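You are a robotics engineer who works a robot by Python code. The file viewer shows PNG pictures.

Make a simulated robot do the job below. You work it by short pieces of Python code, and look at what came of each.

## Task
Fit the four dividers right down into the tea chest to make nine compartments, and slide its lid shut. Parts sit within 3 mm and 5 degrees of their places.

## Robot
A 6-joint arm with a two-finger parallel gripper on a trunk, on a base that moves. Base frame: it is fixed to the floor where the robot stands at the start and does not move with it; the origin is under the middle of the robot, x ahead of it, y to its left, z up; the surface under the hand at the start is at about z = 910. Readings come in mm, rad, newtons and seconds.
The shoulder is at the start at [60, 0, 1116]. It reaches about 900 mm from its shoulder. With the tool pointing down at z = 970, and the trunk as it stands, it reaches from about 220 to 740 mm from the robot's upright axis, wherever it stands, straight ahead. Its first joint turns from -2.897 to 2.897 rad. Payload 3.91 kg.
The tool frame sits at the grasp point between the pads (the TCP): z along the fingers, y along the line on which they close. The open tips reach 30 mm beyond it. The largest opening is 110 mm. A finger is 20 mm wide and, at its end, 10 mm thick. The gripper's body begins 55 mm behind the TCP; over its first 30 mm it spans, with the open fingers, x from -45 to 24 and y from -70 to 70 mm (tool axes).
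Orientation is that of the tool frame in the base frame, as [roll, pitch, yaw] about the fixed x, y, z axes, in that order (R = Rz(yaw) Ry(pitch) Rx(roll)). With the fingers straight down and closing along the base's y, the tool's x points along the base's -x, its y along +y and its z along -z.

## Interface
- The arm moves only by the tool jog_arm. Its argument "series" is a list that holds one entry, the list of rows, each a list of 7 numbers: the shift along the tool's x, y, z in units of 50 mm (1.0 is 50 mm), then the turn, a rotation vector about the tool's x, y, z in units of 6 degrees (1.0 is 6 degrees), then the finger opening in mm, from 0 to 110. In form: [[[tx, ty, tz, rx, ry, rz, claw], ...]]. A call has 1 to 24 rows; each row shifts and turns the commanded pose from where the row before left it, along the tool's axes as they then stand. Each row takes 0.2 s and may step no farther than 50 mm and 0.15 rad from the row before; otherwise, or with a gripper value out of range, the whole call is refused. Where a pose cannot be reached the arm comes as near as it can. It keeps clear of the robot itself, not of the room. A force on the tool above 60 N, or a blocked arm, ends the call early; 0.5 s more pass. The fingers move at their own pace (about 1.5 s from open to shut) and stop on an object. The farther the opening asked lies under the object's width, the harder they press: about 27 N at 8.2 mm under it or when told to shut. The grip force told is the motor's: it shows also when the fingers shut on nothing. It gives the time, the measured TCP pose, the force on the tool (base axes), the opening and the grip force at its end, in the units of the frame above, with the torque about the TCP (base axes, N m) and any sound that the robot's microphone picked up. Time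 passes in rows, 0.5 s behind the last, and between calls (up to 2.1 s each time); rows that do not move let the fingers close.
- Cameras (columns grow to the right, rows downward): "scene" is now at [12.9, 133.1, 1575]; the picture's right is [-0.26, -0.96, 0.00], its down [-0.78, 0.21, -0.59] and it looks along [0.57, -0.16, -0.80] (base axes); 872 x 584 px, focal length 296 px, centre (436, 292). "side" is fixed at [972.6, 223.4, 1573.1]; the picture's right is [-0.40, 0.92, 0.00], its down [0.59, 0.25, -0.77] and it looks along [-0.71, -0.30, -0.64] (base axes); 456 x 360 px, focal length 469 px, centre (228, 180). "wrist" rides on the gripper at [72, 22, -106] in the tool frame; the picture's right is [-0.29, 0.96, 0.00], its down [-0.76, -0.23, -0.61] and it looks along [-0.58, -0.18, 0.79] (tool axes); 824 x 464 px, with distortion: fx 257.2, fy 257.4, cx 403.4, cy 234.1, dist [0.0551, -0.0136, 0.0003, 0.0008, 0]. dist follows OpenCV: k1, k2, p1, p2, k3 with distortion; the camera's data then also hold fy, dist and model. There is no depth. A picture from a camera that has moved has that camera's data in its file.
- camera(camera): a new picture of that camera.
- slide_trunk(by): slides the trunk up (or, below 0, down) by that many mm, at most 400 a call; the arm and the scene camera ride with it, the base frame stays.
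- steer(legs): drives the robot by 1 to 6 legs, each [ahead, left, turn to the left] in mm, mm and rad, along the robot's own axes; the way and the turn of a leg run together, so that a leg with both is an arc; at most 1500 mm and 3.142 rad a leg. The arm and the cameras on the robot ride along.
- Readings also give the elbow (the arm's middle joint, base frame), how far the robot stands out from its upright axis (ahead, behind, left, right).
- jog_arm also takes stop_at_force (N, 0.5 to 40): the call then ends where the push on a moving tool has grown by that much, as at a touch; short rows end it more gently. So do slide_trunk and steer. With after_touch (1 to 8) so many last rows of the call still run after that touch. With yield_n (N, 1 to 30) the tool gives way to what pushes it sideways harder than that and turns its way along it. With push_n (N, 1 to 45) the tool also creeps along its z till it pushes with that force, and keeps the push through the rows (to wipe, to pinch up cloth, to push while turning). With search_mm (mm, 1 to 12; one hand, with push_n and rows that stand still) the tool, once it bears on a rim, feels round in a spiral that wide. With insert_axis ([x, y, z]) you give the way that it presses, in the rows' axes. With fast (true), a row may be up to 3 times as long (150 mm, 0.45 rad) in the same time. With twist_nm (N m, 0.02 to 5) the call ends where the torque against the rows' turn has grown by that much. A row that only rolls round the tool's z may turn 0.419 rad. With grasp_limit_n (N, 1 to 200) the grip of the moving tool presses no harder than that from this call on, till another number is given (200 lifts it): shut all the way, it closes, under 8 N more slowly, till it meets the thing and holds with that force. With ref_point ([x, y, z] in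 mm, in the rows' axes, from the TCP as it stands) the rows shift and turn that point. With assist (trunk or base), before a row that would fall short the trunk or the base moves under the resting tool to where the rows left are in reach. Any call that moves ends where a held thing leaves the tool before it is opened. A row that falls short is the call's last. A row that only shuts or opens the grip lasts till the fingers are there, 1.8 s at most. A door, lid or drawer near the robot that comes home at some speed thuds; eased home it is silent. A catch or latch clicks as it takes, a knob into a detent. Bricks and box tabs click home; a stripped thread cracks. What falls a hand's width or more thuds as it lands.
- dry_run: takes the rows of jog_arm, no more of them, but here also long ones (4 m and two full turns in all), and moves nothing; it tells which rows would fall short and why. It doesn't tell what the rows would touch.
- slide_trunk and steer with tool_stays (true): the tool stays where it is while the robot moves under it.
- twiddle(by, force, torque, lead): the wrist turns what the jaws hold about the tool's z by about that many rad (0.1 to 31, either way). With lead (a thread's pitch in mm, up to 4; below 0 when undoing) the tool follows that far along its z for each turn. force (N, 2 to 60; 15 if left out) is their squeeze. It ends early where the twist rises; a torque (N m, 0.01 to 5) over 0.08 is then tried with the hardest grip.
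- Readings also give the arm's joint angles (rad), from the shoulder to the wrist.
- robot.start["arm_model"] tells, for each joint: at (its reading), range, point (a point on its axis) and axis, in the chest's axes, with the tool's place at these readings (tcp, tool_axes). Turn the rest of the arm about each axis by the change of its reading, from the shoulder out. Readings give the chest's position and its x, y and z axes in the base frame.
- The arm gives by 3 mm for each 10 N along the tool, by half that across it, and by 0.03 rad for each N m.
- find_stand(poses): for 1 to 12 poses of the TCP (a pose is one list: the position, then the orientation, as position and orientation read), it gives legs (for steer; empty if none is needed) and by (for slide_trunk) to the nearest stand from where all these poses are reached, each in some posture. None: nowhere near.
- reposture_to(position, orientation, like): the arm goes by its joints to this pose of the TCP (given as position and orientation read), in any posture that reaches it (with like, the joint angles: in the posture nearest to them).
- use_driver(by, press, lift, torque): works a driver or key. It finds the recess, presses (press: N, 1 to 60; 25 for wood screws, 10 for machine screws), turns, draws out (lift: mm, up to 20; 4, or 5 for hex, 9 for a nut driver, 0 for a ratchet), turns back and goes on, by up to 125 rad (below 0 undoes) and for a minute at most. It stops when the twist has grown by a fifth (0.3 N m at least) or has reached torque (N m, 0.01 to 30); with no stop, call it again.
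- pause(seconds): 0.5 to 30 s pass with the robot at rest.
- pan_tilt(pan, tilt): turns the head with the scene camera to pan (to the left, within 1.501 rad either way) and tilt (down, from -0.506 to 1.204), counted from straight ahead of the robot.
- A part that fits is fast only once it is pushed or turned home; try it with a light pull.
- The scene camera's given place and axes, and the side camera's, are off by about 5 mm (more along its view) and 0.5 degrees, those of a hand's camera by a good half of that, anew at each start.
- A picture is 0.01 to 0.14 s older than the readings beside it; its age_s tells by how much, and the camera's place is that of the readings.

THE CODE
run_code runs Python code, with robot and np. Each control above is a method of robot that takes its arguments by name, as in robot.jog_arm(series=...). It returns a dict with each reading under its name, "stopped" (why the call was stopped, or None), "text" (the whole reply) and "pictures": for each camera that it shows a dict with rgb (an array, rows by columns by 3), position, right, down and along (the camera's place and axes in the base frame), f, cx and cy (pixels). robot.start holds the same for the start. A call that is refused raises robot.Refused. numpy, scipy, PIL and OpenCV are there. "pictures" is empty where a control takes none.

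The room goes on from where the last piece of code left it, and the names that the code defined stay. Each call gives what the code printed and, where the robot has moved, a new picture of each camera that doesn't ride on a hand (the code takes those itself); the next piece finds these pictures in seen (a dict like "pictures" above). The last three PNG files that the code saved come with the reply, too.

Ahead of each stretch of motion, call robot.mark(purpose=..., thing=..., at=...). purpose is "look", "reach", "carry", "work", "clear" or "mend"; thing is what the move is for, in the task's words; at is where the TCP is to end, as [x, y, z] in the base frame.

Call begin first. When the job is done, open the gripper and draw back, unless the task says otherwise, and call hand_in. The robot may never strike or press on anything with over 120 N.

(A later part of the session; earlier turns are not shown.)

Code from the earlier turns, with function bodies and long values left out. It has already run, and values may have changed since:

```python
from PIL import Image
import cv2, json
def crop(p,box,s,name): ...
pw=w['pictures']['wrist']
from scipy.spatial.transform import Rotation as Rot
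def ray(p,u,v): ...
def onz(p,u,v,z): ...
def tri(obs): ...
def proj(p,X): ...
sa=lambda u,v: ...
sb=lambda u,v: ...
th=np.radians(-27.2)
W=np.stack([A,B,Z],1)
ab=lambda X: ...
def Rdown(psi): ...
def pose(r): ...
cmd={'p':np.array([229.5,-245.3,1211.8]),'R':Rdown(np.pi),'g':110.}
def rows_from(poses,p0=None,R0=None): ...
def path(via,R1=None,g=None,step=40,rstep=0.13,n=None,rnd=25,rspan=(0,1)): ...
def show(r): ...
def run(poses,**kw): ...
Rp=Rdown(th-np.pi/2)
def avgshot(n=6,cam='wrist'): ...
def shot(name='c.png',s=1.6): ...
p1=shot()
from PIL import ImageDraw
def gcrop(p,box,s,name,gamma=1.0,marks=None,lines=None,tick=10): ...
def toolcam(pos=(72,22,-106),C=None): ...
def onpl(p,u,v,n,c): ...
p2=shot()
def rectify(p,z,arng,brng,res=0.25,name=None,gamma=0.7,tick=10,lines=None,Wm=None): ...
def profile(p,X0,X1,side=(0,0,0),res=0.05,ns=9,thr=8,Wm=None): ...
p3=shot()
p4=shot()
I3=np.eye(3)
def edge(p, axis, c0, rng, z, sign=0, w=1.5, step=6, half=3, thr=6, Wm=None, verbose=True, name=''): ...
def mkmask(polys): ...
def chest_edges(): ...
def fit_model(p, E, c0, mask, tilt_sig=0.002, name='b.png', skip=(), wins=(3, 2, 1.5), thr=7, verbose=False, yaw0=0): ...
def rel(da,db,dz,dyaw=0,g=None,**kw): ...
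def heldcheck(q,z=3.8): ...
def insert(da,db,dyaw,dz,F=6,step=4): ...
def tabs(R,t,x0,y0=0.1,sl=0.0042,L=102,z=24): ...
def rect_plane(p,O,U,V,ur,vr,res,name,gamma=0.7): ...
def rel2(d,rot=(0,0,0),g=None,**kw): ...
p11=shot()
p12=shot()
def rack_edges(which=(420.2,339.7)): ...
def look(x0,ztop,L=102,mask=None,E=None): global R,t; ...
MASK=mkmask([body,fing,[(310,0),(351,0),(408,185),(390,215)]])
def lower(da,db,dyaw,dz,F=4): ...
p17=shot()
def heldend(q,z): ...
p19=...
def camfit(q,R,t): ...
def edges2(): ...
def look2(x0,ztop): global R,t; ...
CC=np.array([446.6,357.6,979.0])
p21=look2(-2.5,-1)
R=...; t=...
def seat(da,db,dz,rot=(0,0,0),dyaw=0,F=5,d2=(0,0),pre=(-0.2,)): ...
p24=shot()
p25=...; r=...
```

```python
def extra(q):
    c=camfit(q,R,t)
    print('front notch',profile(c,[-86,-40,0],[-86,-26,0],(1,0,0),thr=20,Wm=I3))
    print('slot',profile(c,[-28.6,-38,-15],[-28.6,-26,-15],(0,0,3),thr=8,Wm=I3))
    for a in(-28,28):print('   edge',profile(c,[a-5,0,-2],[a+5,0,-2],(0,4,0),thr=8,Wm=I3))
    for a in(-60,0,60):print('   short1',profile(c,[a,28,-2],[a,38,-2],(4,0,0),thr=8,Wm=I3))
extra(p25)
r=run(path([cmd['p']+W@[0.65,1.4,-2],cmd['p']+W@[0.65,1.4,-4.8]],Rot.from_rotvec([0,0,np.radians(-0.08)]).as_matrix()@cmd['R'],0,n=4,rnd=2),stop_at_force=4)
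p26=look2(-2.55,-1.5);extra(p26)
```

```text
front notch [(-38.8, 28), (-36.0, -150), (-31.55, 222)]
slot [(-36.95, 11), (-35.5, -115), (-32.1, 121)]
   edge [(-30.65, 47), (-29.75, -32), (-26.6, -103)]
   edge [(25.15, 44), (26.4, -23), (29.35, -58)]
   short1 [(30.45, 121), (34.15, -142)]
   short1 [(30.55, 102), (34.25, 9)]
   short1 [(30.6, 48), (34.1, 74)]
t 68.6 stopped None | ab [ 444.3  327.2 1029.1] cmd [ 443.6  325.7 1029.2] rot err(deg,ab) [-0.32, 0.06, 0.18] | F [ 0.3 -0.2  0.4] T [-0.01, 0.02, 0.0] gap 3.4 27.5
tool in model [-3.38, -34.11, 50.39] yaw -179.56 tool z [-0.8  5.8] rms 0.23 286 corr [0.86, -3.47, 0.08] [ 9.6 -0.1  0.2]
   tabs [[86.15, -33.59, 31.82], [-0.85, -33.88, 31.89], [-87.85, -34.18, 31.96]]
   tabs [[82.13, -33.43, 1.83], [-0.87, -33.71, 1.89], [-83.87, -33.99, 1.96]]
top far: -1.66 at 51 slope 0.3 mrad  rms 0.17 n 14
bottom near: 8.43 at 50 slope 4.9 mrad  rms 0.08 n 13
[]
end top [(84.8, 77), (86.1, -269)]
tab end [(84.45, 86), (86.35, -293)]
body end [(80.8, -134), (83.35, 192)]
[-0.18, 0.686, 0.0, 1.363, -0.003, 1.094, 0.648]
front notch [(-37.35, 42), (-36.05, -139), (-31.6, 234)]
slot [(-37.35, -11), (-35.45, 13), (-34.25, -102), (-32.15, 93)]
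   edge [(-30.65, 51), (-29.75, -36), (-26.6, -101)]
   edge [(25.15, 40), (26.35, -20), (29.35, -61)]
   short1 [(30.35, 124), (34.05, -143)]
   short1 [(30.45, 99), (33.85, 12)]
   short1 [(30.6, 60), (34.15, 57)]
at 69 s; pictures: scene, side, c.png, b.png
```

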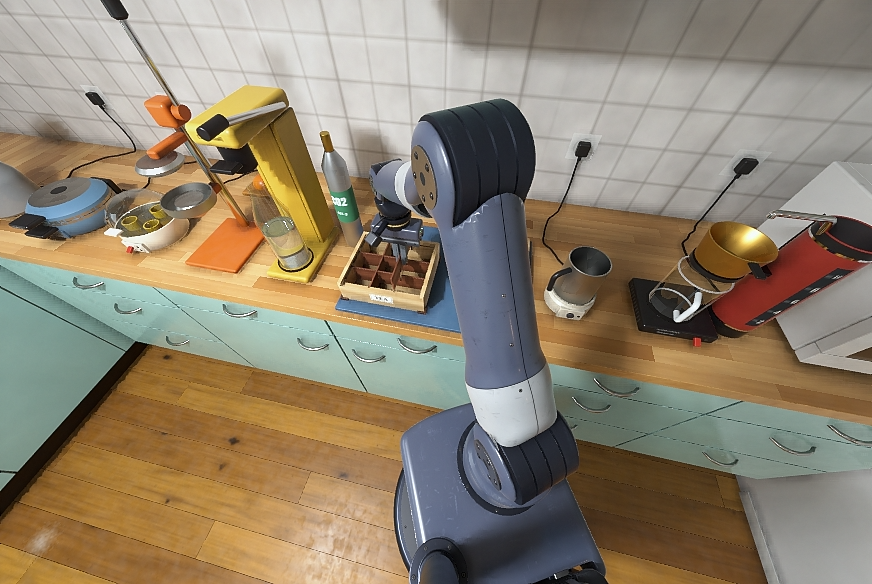

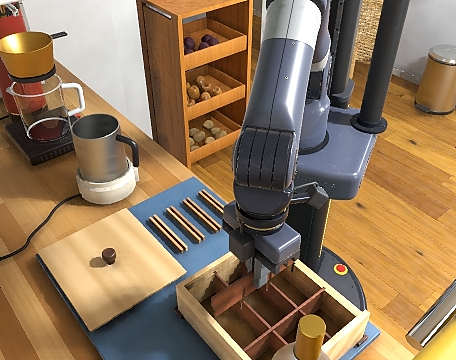

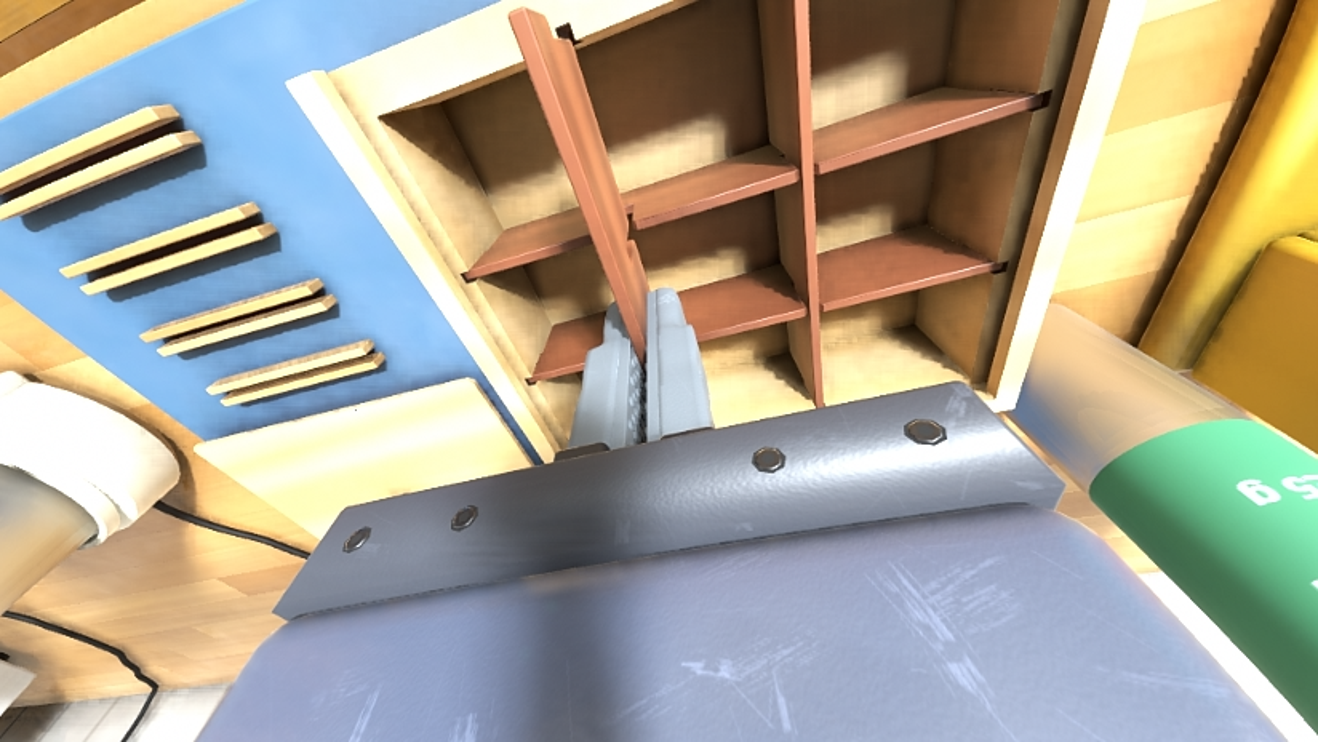

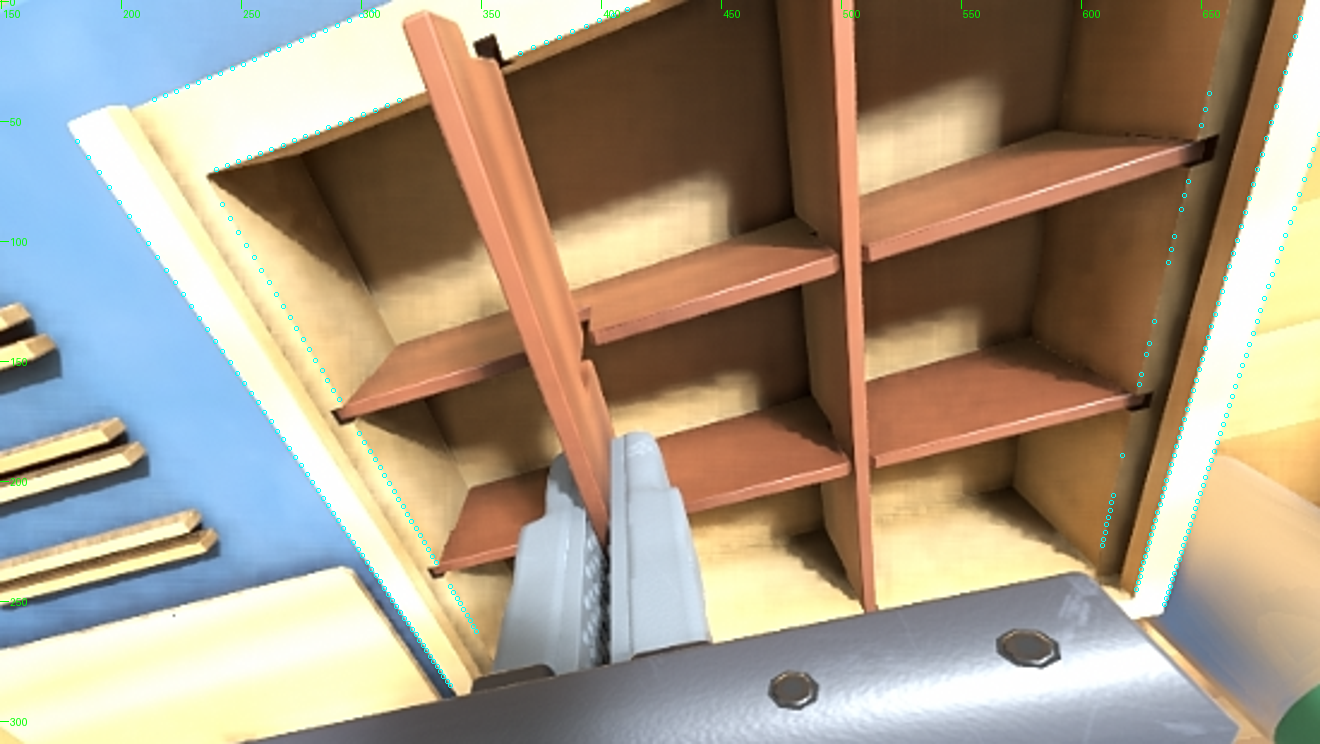

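```python
r=lower(0.15,0,0,-29.5)
p27=look2(-2.55,-1.5);extra(p27)
```

```text
t 70.9 stopped None | ab [ 444.4  327.8 1000. ] cmd [443.8 325.7 999.7] rot err(deg,ab) [-0.32, 0.06, 0.18] | F [-0.4  0.5 -0.9] T [-0.03, -0.0, 0.0] gap 3.4 27.4
tool in model [-2.45, -33.19, 20.08] yaw -179.53 tool z [-1.2  4.8] rms 0.27 251 corr [-0.01, -2.28, -1.61] [ 7.9  0.2 -0.3]
   tabs [[87.08, -32.64, 1.47], [0.08, -32.98, 1.58], [-86.92, -33.32, 1.68]]
   tabs [[83.04, -32.51, -28.52], [0.04, -32.83, -28.42], [-82.96, -33.16, -28.33]]
top far: -1.70 at 48 slope 3.6 mrad  rms 0.03 n 13
bottom near: 8.44 at 54 slope 4.3 mrad  rms 0.03 n 12
[]
end top [(84.8, 80), (86.1, -267)]
tab end [(84.45, 86), (86.35, -289)]
body end [(72.5, -9), (80.95, -27), (82.75, 156)]
[-0.18, 0.735, 0.0, 1.386, -0.003, 1.025, 0.648]
front notch [(-39.65, 34), (-35.8, -30), (-31.65, 107)]
slot [(-35.6, 11), (-32.35, -21)]
   edge [(-30.65, 62), (-29.85, -38), (-26.65, -120)]
   edge [(25.15, 54), (26.25, -24), (29.1, -16), (32.45, 8)]
   short1 [(30.15, 137), (33.8, -164)]
   short1 [(30.25, 115), (33.85, -46)]
   short1 [(35.25, -8)]
at 71 s; pictures: scene, side, c.png, b.png
```

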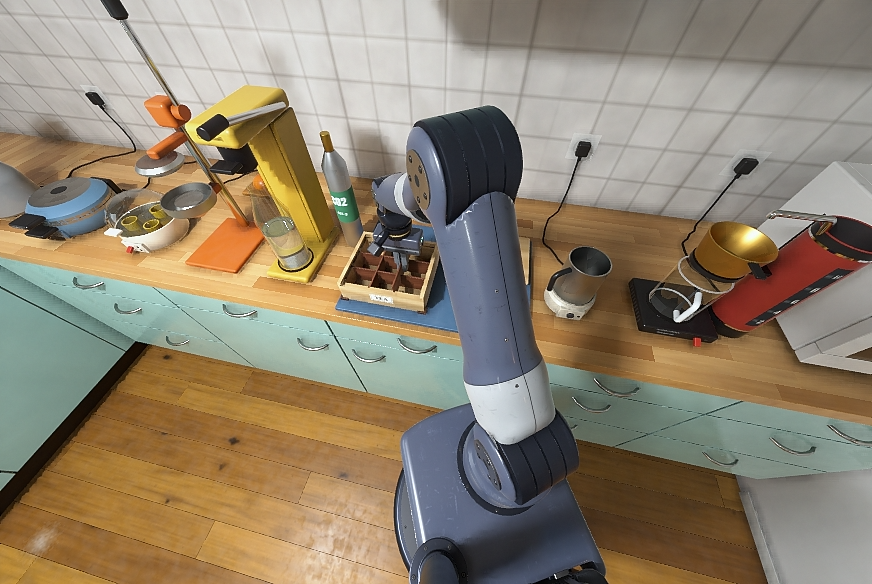

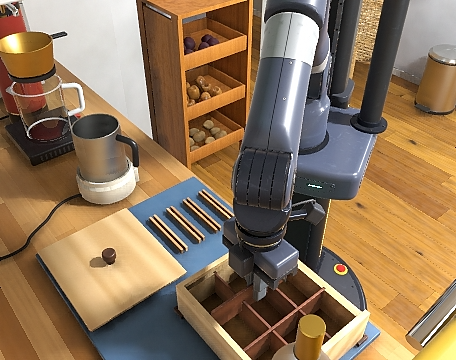

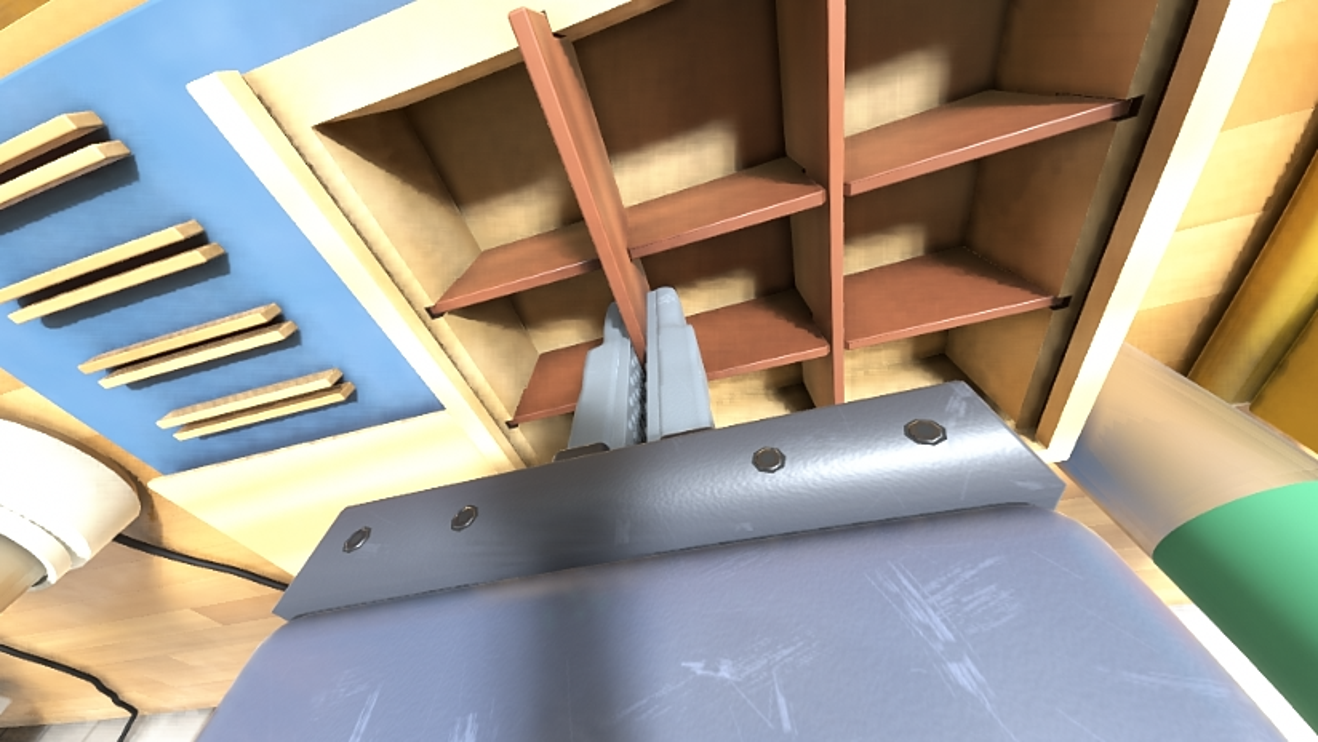

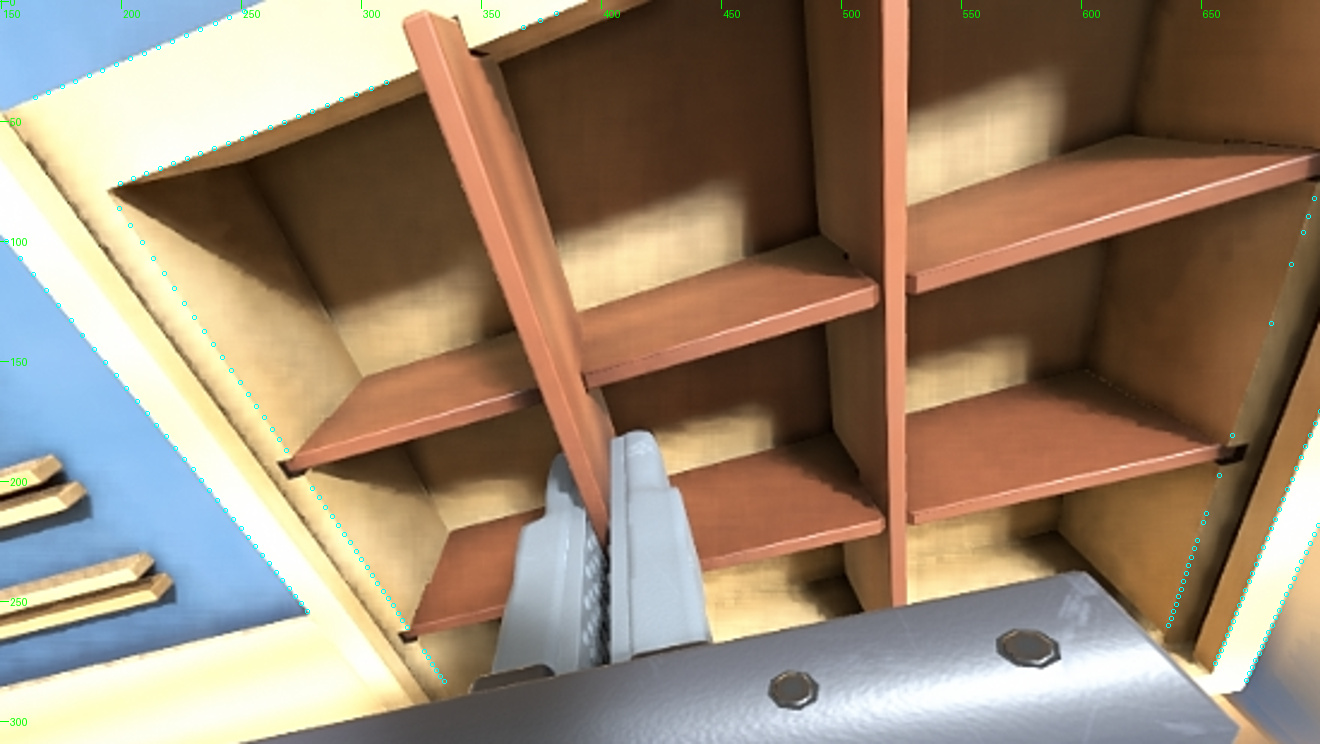

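```python
r=run(rel2((-0.6,-0.75,-0.5),(0,0,-0.08),n=3),stop_at_force=4)
p28=look2(-2.55,-1.5);extra(p28)
```

```text
t 72.0 stopped None | ab [443.9 326.6 999.8] cmd [443.2 324.9 999.2] rot err(deg,ab) [-0.32, -0.06, 0.26] | F [ 1.3 -0.3 -0.4] T [-0.03, -0.06, -0.02] gap 3.4 27.7
tool in model [-3.26, -34.63, 20.09] yaw -179.55 tool z [0.5 3.5] rms 0.32 260 corr [0.99, -1.65, -0.53] [ 8.  -0.3 -0.2]
   tabs [[86.3, -34.13, 1.64], [-0.7, -34.45, 1.59], [-87.7, -34.77, 1.54]]
   tabs [[82.31, -34.04, -28.36], [-0.69, -34.34, -28.41], [-83.69, -34.65, -28.46]]
top far: -1.70 at 48 slope 3.6 mrad  rms 0.02 n 13
bottom near: 8.35 at 50 slope 9.9 mrad  rms 0.20 n 13
[]
end top [(84.8, 78), (86.1, -269)]
tab end [(84.45, 91), (86.35, -290)]
body end [(80.6, -55), (81.65, 192)]
[-0.178, 0.731, 0.0, 1.393, -0.005, 1.019, 0.648]
front notch [(-37.25, -31), (-33.15, -143), (-31.7, 245)]
slot [(-37.05, 11), (-34.0, -53), (-32.0, 22)]
   edge [(-30.65, 62), (-29.8, -37), (-26.65, -122)]
   edge [(25.15, 53), (26.35, -21), (29.1, -15), (32.45, 10)]
   short1 [(30.2, 134), (33.9, -138)]
   short1 [(30.3, 111), (34.1, -39)]
   short1 []
at 72 s; pictures: scene, side, c.png, b.png
```

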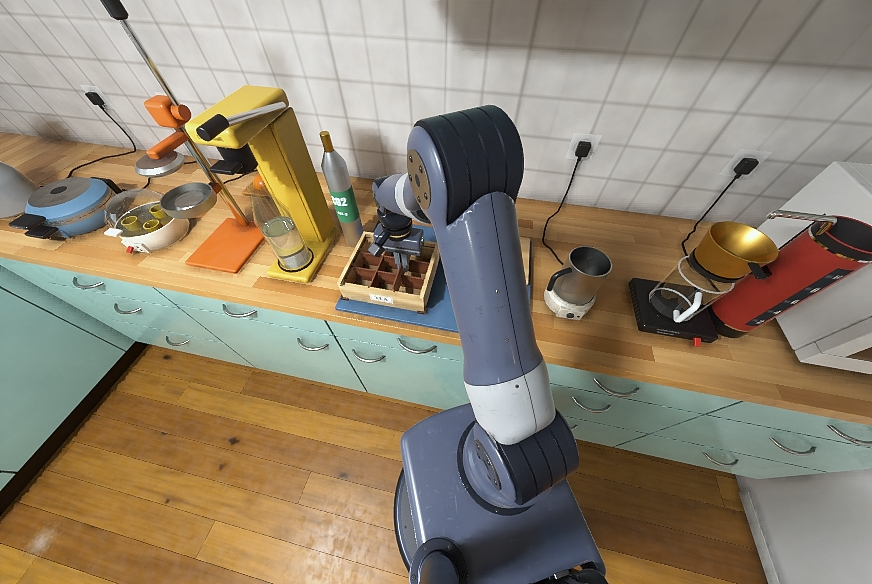

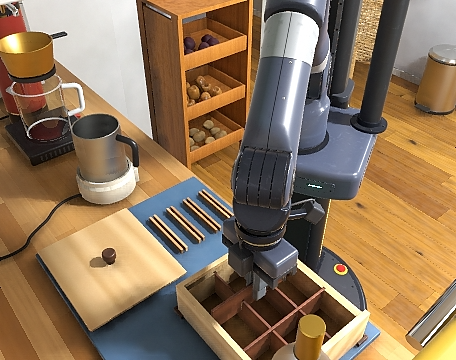

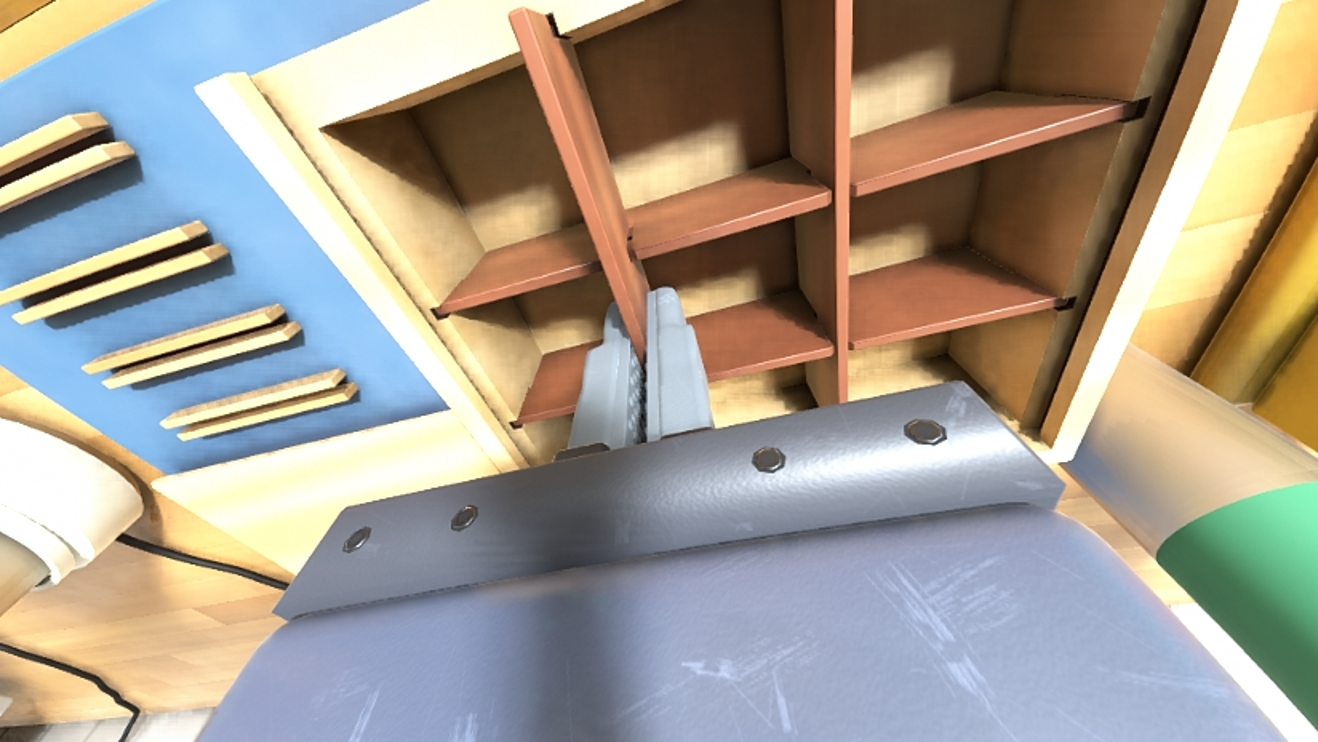

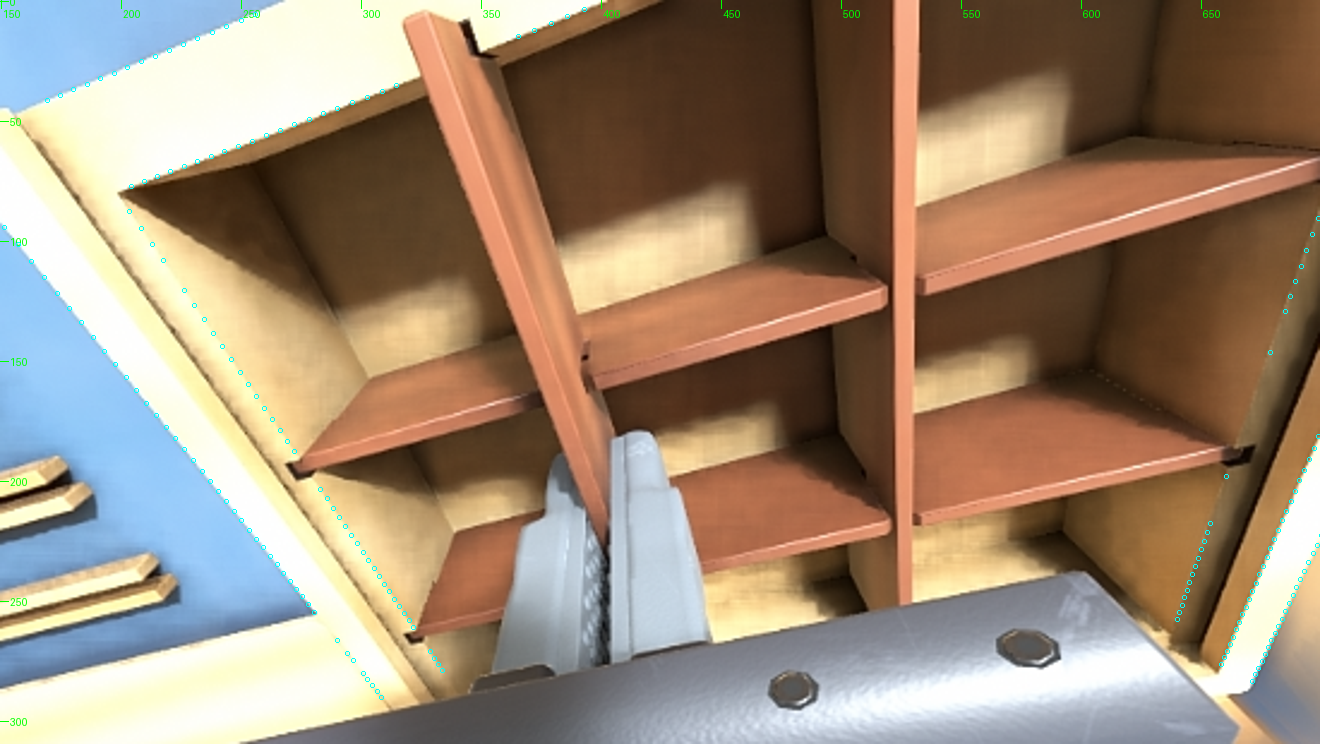

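```python
r=seat(0.1,0.3,-23.3,F=7,pre=(-0.2,))
p29=look2(-2.55,-1.5);extra(p29)
```

```text
t 75.5 stopped stopped in row 14: the force on the tool changed by as much as was asked; the commanded pose now lies on the row's line, as far along as the tool got | ab [444.8 326.1 974.9] cmd [443.3 325.2 971.4] rot err(deg,ab) [-0.15, -0.06, 0.09] | F [-1.3  0.6  0.2] T [0.01, 0.03, 0.03] gap 3.4 27.4
row z 971.4000000000001
tool in model [-2.77, -34.43, -4.31] yaw -179.71 tool z [0.3 3.4] rms 0.3 205 corr [0.34, -1.46, -1.5] [ 4.8 -0.9 -0.4]
   tabs [[86.79, -34.18, -22.78], [-0.21, -34.25, -22.81], [-87.21, -34.32, -22.83]]
   tabs [[82.8, -34.08, -52.79], [-0.2, -34.14, -52.81], [-83.2, -34.21, -52.83]]
top far: -1.72 at 53 slope 5.1 mrad  rms 0.03 n 13
bottom near: 8.43 at 60 slope 4.8 mrad  rms 0.03 n 10
[]
end top [(84.45, -104), (85.45, 179), (86.2, -231)]
tab end [(82.6, 186), (86.35, -300)]
body end [(80.65, -10), (82.2, 14), (84.9, 137)]
[-0.176, 0.773, 0.0, 1.407, -0.002, 0.963, 0.648]
front notch [(-36.3, -211), (-35.45, 64), (-32.4, -82), (-31.65, 215), (-29.05, -38), (-28.2, -38), (-27.4, -38), (-26.5, -37)]
slot [(-34.6, -37), (-32.85, -15), (-31.9, 31)]
   edge [(-30.75, 71), (-29.95, -40), (-26.75, -135)]
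   edge [(24.85, 51), (26.0, -23), (29.1, 36), (30.7, -62)]
   short1 [(30.15, 144), (33.8, -150)]
   short1 [(30.3, 122), (33.95, -78)]
   short1 []
at 76 s; pictures: scene, side, c.png, b.png
```

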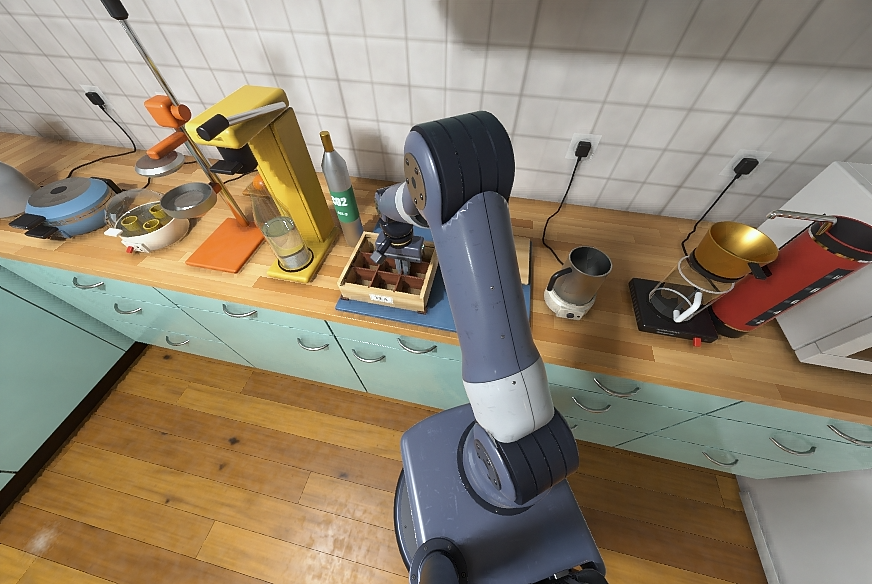

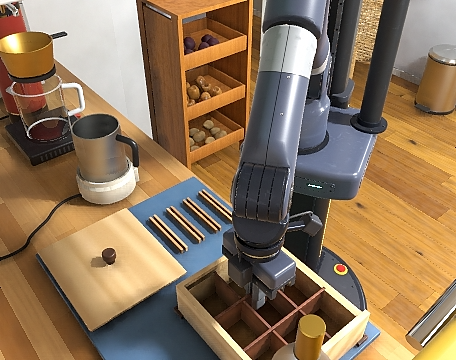

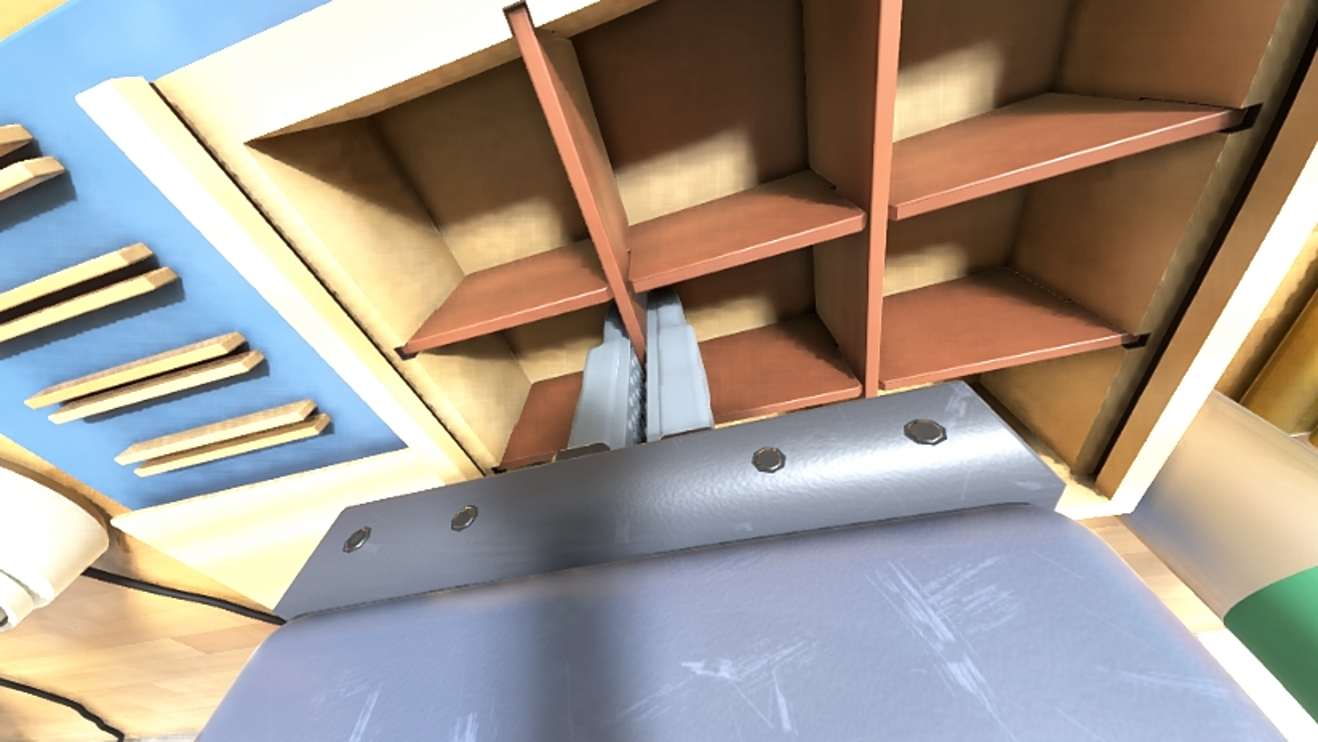

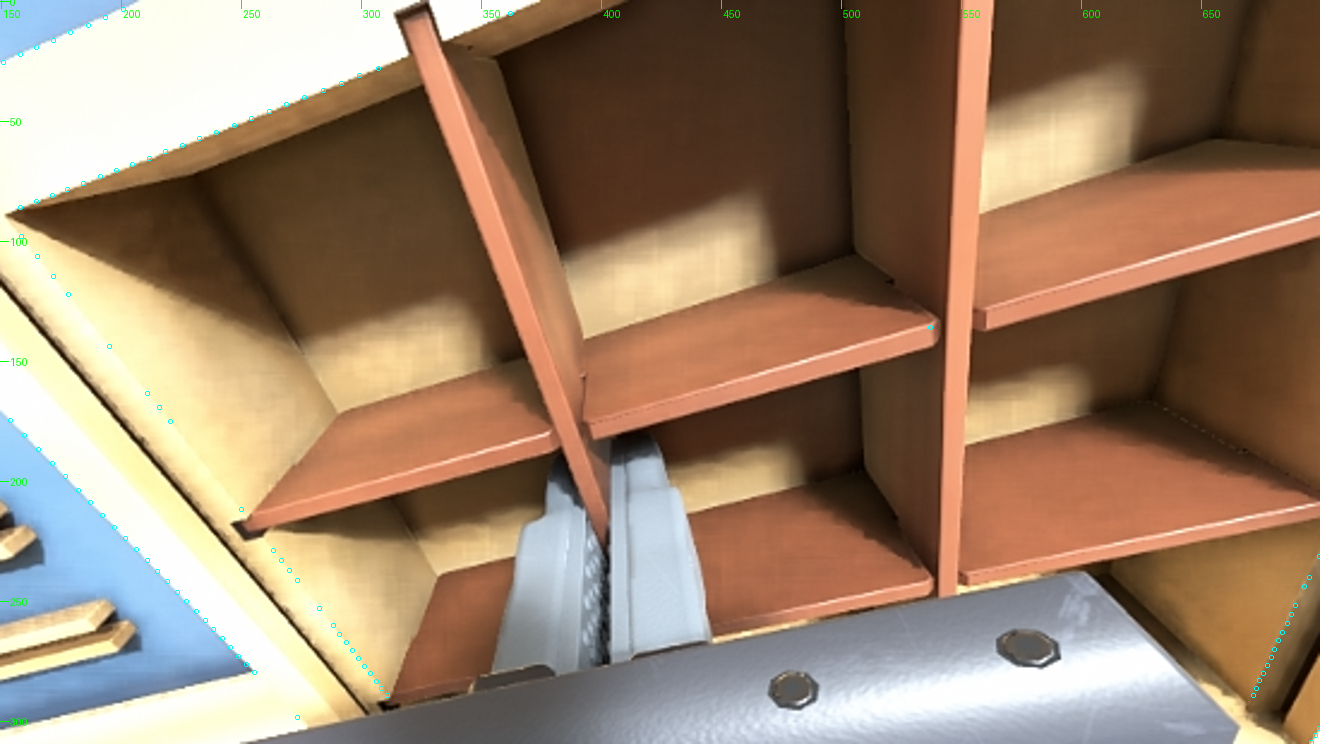

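```python
gcrop(p24,(0,70,120,160),10,'a.png',0.9)
gcrop(p17,(110,220,220,305),10,'b.png',0.9)
pw['f32']=pw['rgb'].astype(np.float32)
gcrop(p4,(525,205,570,245),22,'c.png',1.5,tick=5)
for nm,q in dict(p1=p1,p2=p2,p3=p3,p11=p11,p12=p12,p17=p17,p24=p24).items():
    print(nm,ab(q['position']))
    print('  front',profile(q,[478,30,938],[500,30,938],(0,8,0),thr=6),profile(q,[478,100,938],[500,100,938],(0,8,0),thr=6))
    print('  back',profile(q,[664,60,938],[682,60,938],(0,8,0),thr=6))
    print('  right',profile(q,[560,-14,938],[560,0,938],(8,0,0),thr=10),'left',profile(q,[640,195,938],[640,212,938],(8,0,0),thr=10))
```

```text
p1 [ 432.9   20.  1256.8]
  front [(489.6, 88), (493.4, 11)] [(489.45, 91), (493.5, 6)]
  back [(672.55, -61), (678.45, 17)]
  right [(-7.75, 136)] left [(202.8, -47)]
p2 [ 438.4   23.1 1135.9]
  front [(490.0, 108), (492.75, 15)] [(489.65, 120), (492.85, 9)]
  back [(672.55, -26), (675.95, 24)]
  right [(-8.0, 107)] left [(203.0, -44)]
p3 [ 438.1   23.1 1082.3]
  front [(488.35, 30), (489.85, 89), (492.1, 10)] [(489.55, 128), (492.4, 8)]
  back []
  right [(-13.45, -14), (-8.4, 114)] left []
p11 [ 358.7   24.8 1124. ]
  front [(486.6, 54), (489.15, 52)] [(479.9, -7), (486.4, 65), (488.75, 39)]
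  back []
  right [(-8.7, 107)] left [(200.3, -43)]
p12 [ 359.5   25.  1076.2]
  front [(488.05, 62), (491.6, 51)] [(479.05, -7), (486.6, -17), (488.1, 94), (491.15, 40)]
  back [(664.75, -35), (668.05, -34)]
  right [(-2.05, 24), (-0.85, 25)] left [(203.2, -41), (209.05, -11)]
p17 [ 397.8   21.8 1076.1]
  front [(487.0, 70), (489.45, 53)] [(480.05, -7), (486.75, 85), (488.95, 39)]
  back [(681.2, -35)]
  right [(-13.4, -14), (-8.15, 108)] left [(199.15, -13)]
p24 [ 318.2   22.5 1076.3]
  front [(482.85, -12), (485.45, 91), (488.5, -6), (489.95, 60)] [(482.15, -39), (485.35, 130), (489.45, 24)]
  back []
  right [] left [(204.25, -23)]
at 76 s; pictures: a.png, b.png, c.png
```

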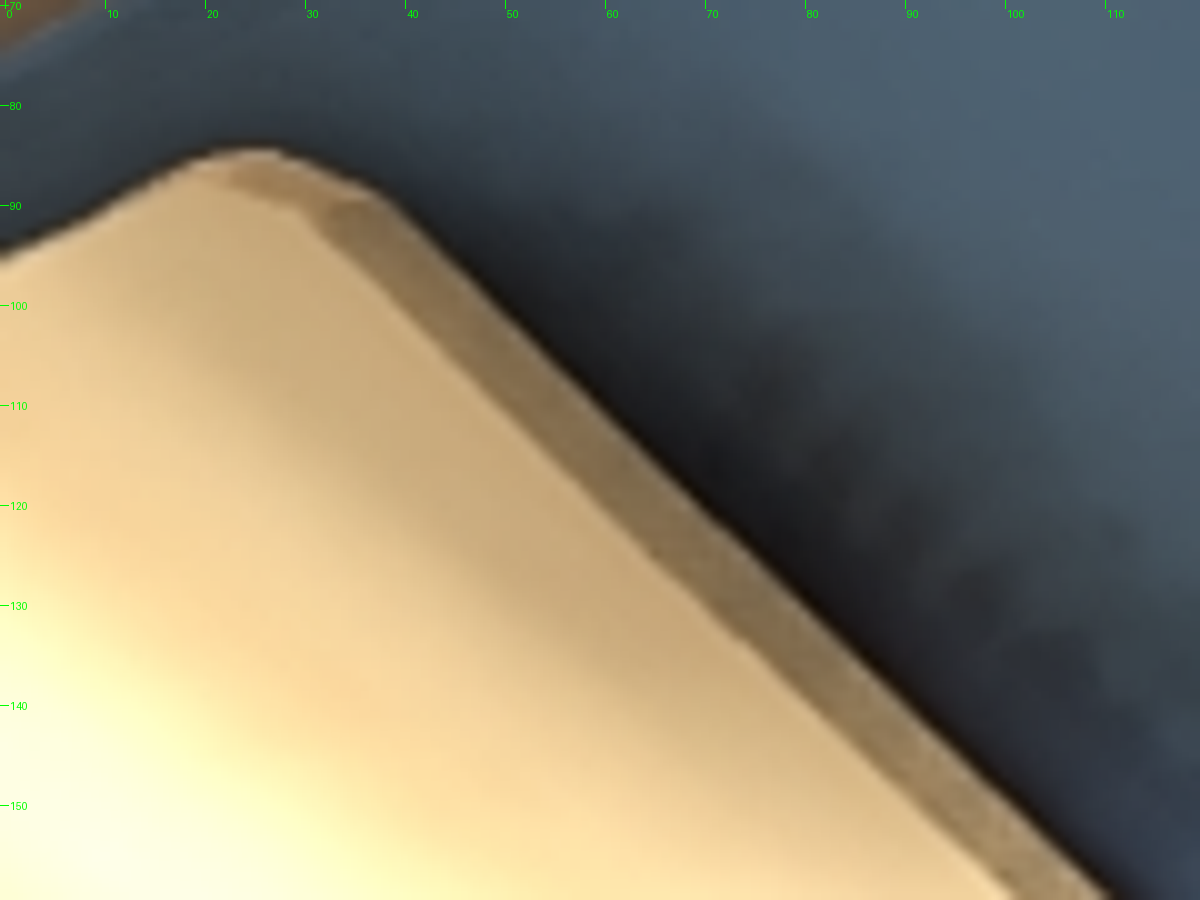

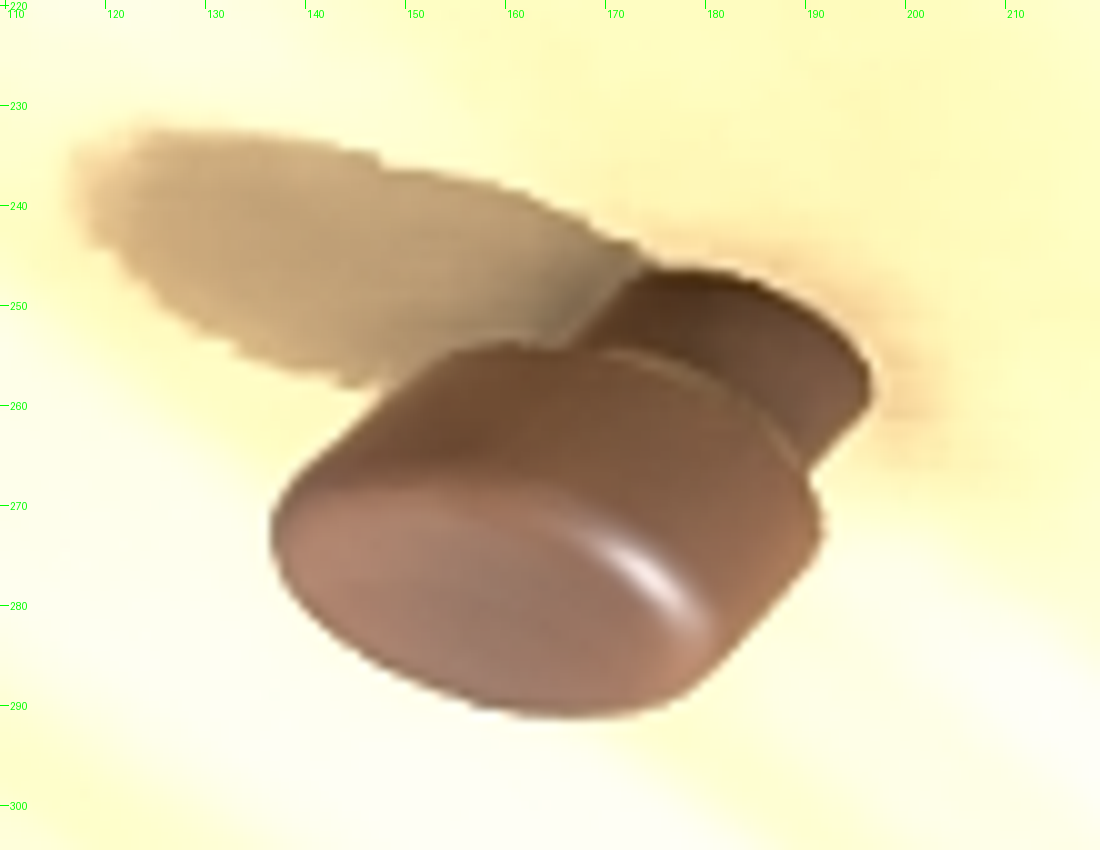

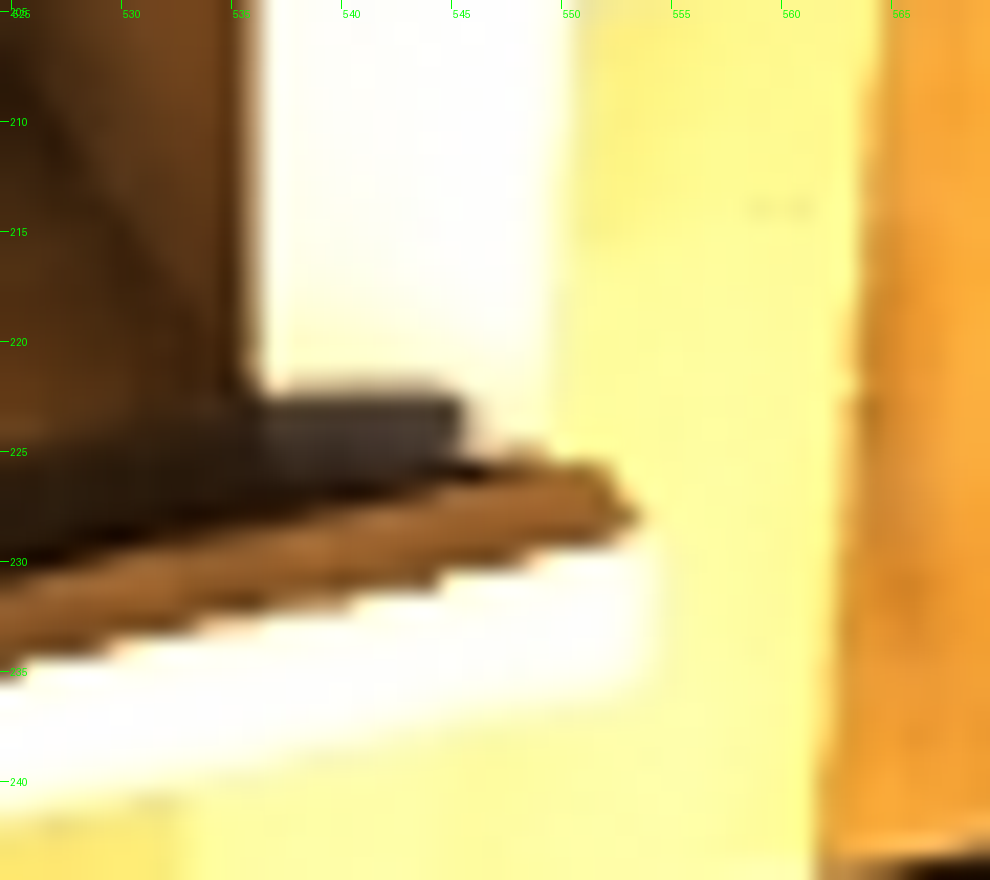

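```python
def rect_plane2(c,O,U,V,ur,vr,res,gamma=1.0):
    u=np.arange(*ur,res);v=np.arange(vr[1],vr[0],-res);UU,VV=np.meshgrid(u,v)
    X=(np.array(O)+UU[...,None]*np.array(U)+VV[...,None]*np.array(V)).reshape(-1,3)
    uv=proj(c,X).reshape(len(v),len(u),2).astype(np.float32)
    im=cv2.remap(c['f32'],uv[...,0],uv[...,1],cv2.INTER_CUBIC).clip(0,255)
    I=Image.fromarray((255*(im/255)**gamma).astype(np.uint8));d=ImageDraw.Draw(I)
    for k in range(-(-int(ur[0])//5)*5,int(ur[1]),5):
        x=(k-ur[0])/res;d.line([x,0,x,8],fill=(0,255,0));d.text((x+2,8),str(k),fill=(0,255,0))
    for k in range(-(-int(vr[0])//2)*2,int(vr[1]),2):
        y=(vr[1]-k)/res;d.line([0,y,8,y],fill=(0,255,0));d.text((10,y-5),str(k),fill=(0,255,0))
    return np.array(I)
ims=[];cams={}
for nm,q,s in (('p19',p19,-1),('p21',p21,-1),('p29',p29,-1),('p26',p26,1)):
    R,t=fit_model(q,edges2(),CC,MASK,tilt_sig=0.004,wins=(7,4,2,1.5),name=None);c=camfit(q,R,t);cams[nm]=c
    ims.append(rect_plane2(c,(0,103*s,0),(1,0,0),(0,0,1),(-105,-35) if s<0 else (30,100),(-8,16),0.06,2.0 if s<0 else 0.8))
    for sg in(-1,1):
        for a in(-60,0,55):print(nm,sg,a,profile(c,[a,103*sg,-10],[a,103*sg,16],(8,0,0),thr=6,Wm=I3))
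Image.fromarray(np.vstack(ims[:2])).save('a.png');Image.fromarray(np.vstack(ims[2:])).save('b.png')
X,e=tri([(p17,158.5,279.5),(p1,303,160),(p24,67,299),(p12,107,290)]);print('knob top',ab(X),e)
```

```text
tool in model [-4.97, 36.26, 61.19] yaw -179.64 tool z [ 0.8 -2.5] rms 0.33 358 corr [-0.05, 0.01, -0.11] [-1.4 -2.4 -1.3]
p19 -1 -60 [(-4.65, 8), (3.3, -121), (4.7, 157), (11.15, 12)]
p19 -1 0 [(-4.55, 9), (3.4, -98), (4.9, 123), (11.35, 16)]
p19 -1 55 [(0.2, -9), (3.45, -75), (5.05, 100), (11.4, 19)]
p19 1 -60 [(4.45, 33), (10.7, 63)]
p19 1 0 [(4.9, 22), (10.7, 48)]
p19 1 55 [(4.95, 24), (11.1, 39)]
tool in model [-2.82, 32.42, 20.98] yaw -179.61 tool z [ 0.5 -2.1] rms 0.36 273 corr [0.13, -0.15, -0.4] [-2.6 -0.7  0.3]
p21 -1 -60 [(-3.65, 10), (2.55, -127), (4.65, 202), (11.3, 16)]
p21 -1 0 [(-3.5, 10), (2.75, -143), (4.75, 177), (11.4, 18)]
p21 -1 55 [(-6.15, -7), (-3.25, 8), (0.05, -14), (2.65, -35), (4.8, 30), (7.4, -9)]
p21 1 -60 [(-6.9, -7), (-0.25, -8), (4.6, 56), (11.2, 112), (12.8, -35)]
p21 1 0 [(-5.2, -10), (2.55, -6), (4.9, 39), (11.2, 91)]
p21 1 55 [(4.35, 9)]
tool in model [-2.77, -34.43, -4.31] yaw -179.71 tool z [0.3 3.4] rms 0.3 205 corr [0.34, -1.46, -1.5] [ 4.8 -0.9 -0.4]
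p29 -1 -60 [(-4.65, 12), (3.8, -120), (4.95, 222), (11.5, 18)]
p29 -1 0 [(-4.8, 14), (3.65, -112), (4.9, 174), (11.45, 17)]
p29 -1 55 []
p29 1 -60 []
p29 1 0 [(-4.35, 9), (0.25, -27), (2.6, -29), (4.55, 134), (11.25, 157)]
p29 1 55 [(-3.7, -20), (0.25, -26), (2.7, -34), (4.6, 143), (11.25, 130)]
tool in model [-3.38, -34.11, 50.39] yaw -179.56 tool z [-0.8  5.8] rms 0.23 286 corr [0.86, -3.47, 0.08] [ 9.6 -0.1  0.2]
p26 -1 -60 [(-7.25, 10), (3.1, -9), (5.0, 23), (11.5, 14)]
p26 -1 0 [(-7.4, 11), (2.95, -8), (5.0, 16), (11.3, 17)]
p26 -1 55 [(0.7, -7), (5.15, 18), (11.7, 28)]
p26 1 -60 []
p26 1 0 [(-6.15, 11), (0.55, -16), (4.7, 78), (11.2, 123)]
p26 1 55 [(-5.4, -7), (0.5, -14), (4.7, 78), (11.15, 102)]
knob top [579.4  96.9 960.3] [1.1, 0.7, 1.7, 0.8]
at 76 s; pictures: a.png, b.png
```

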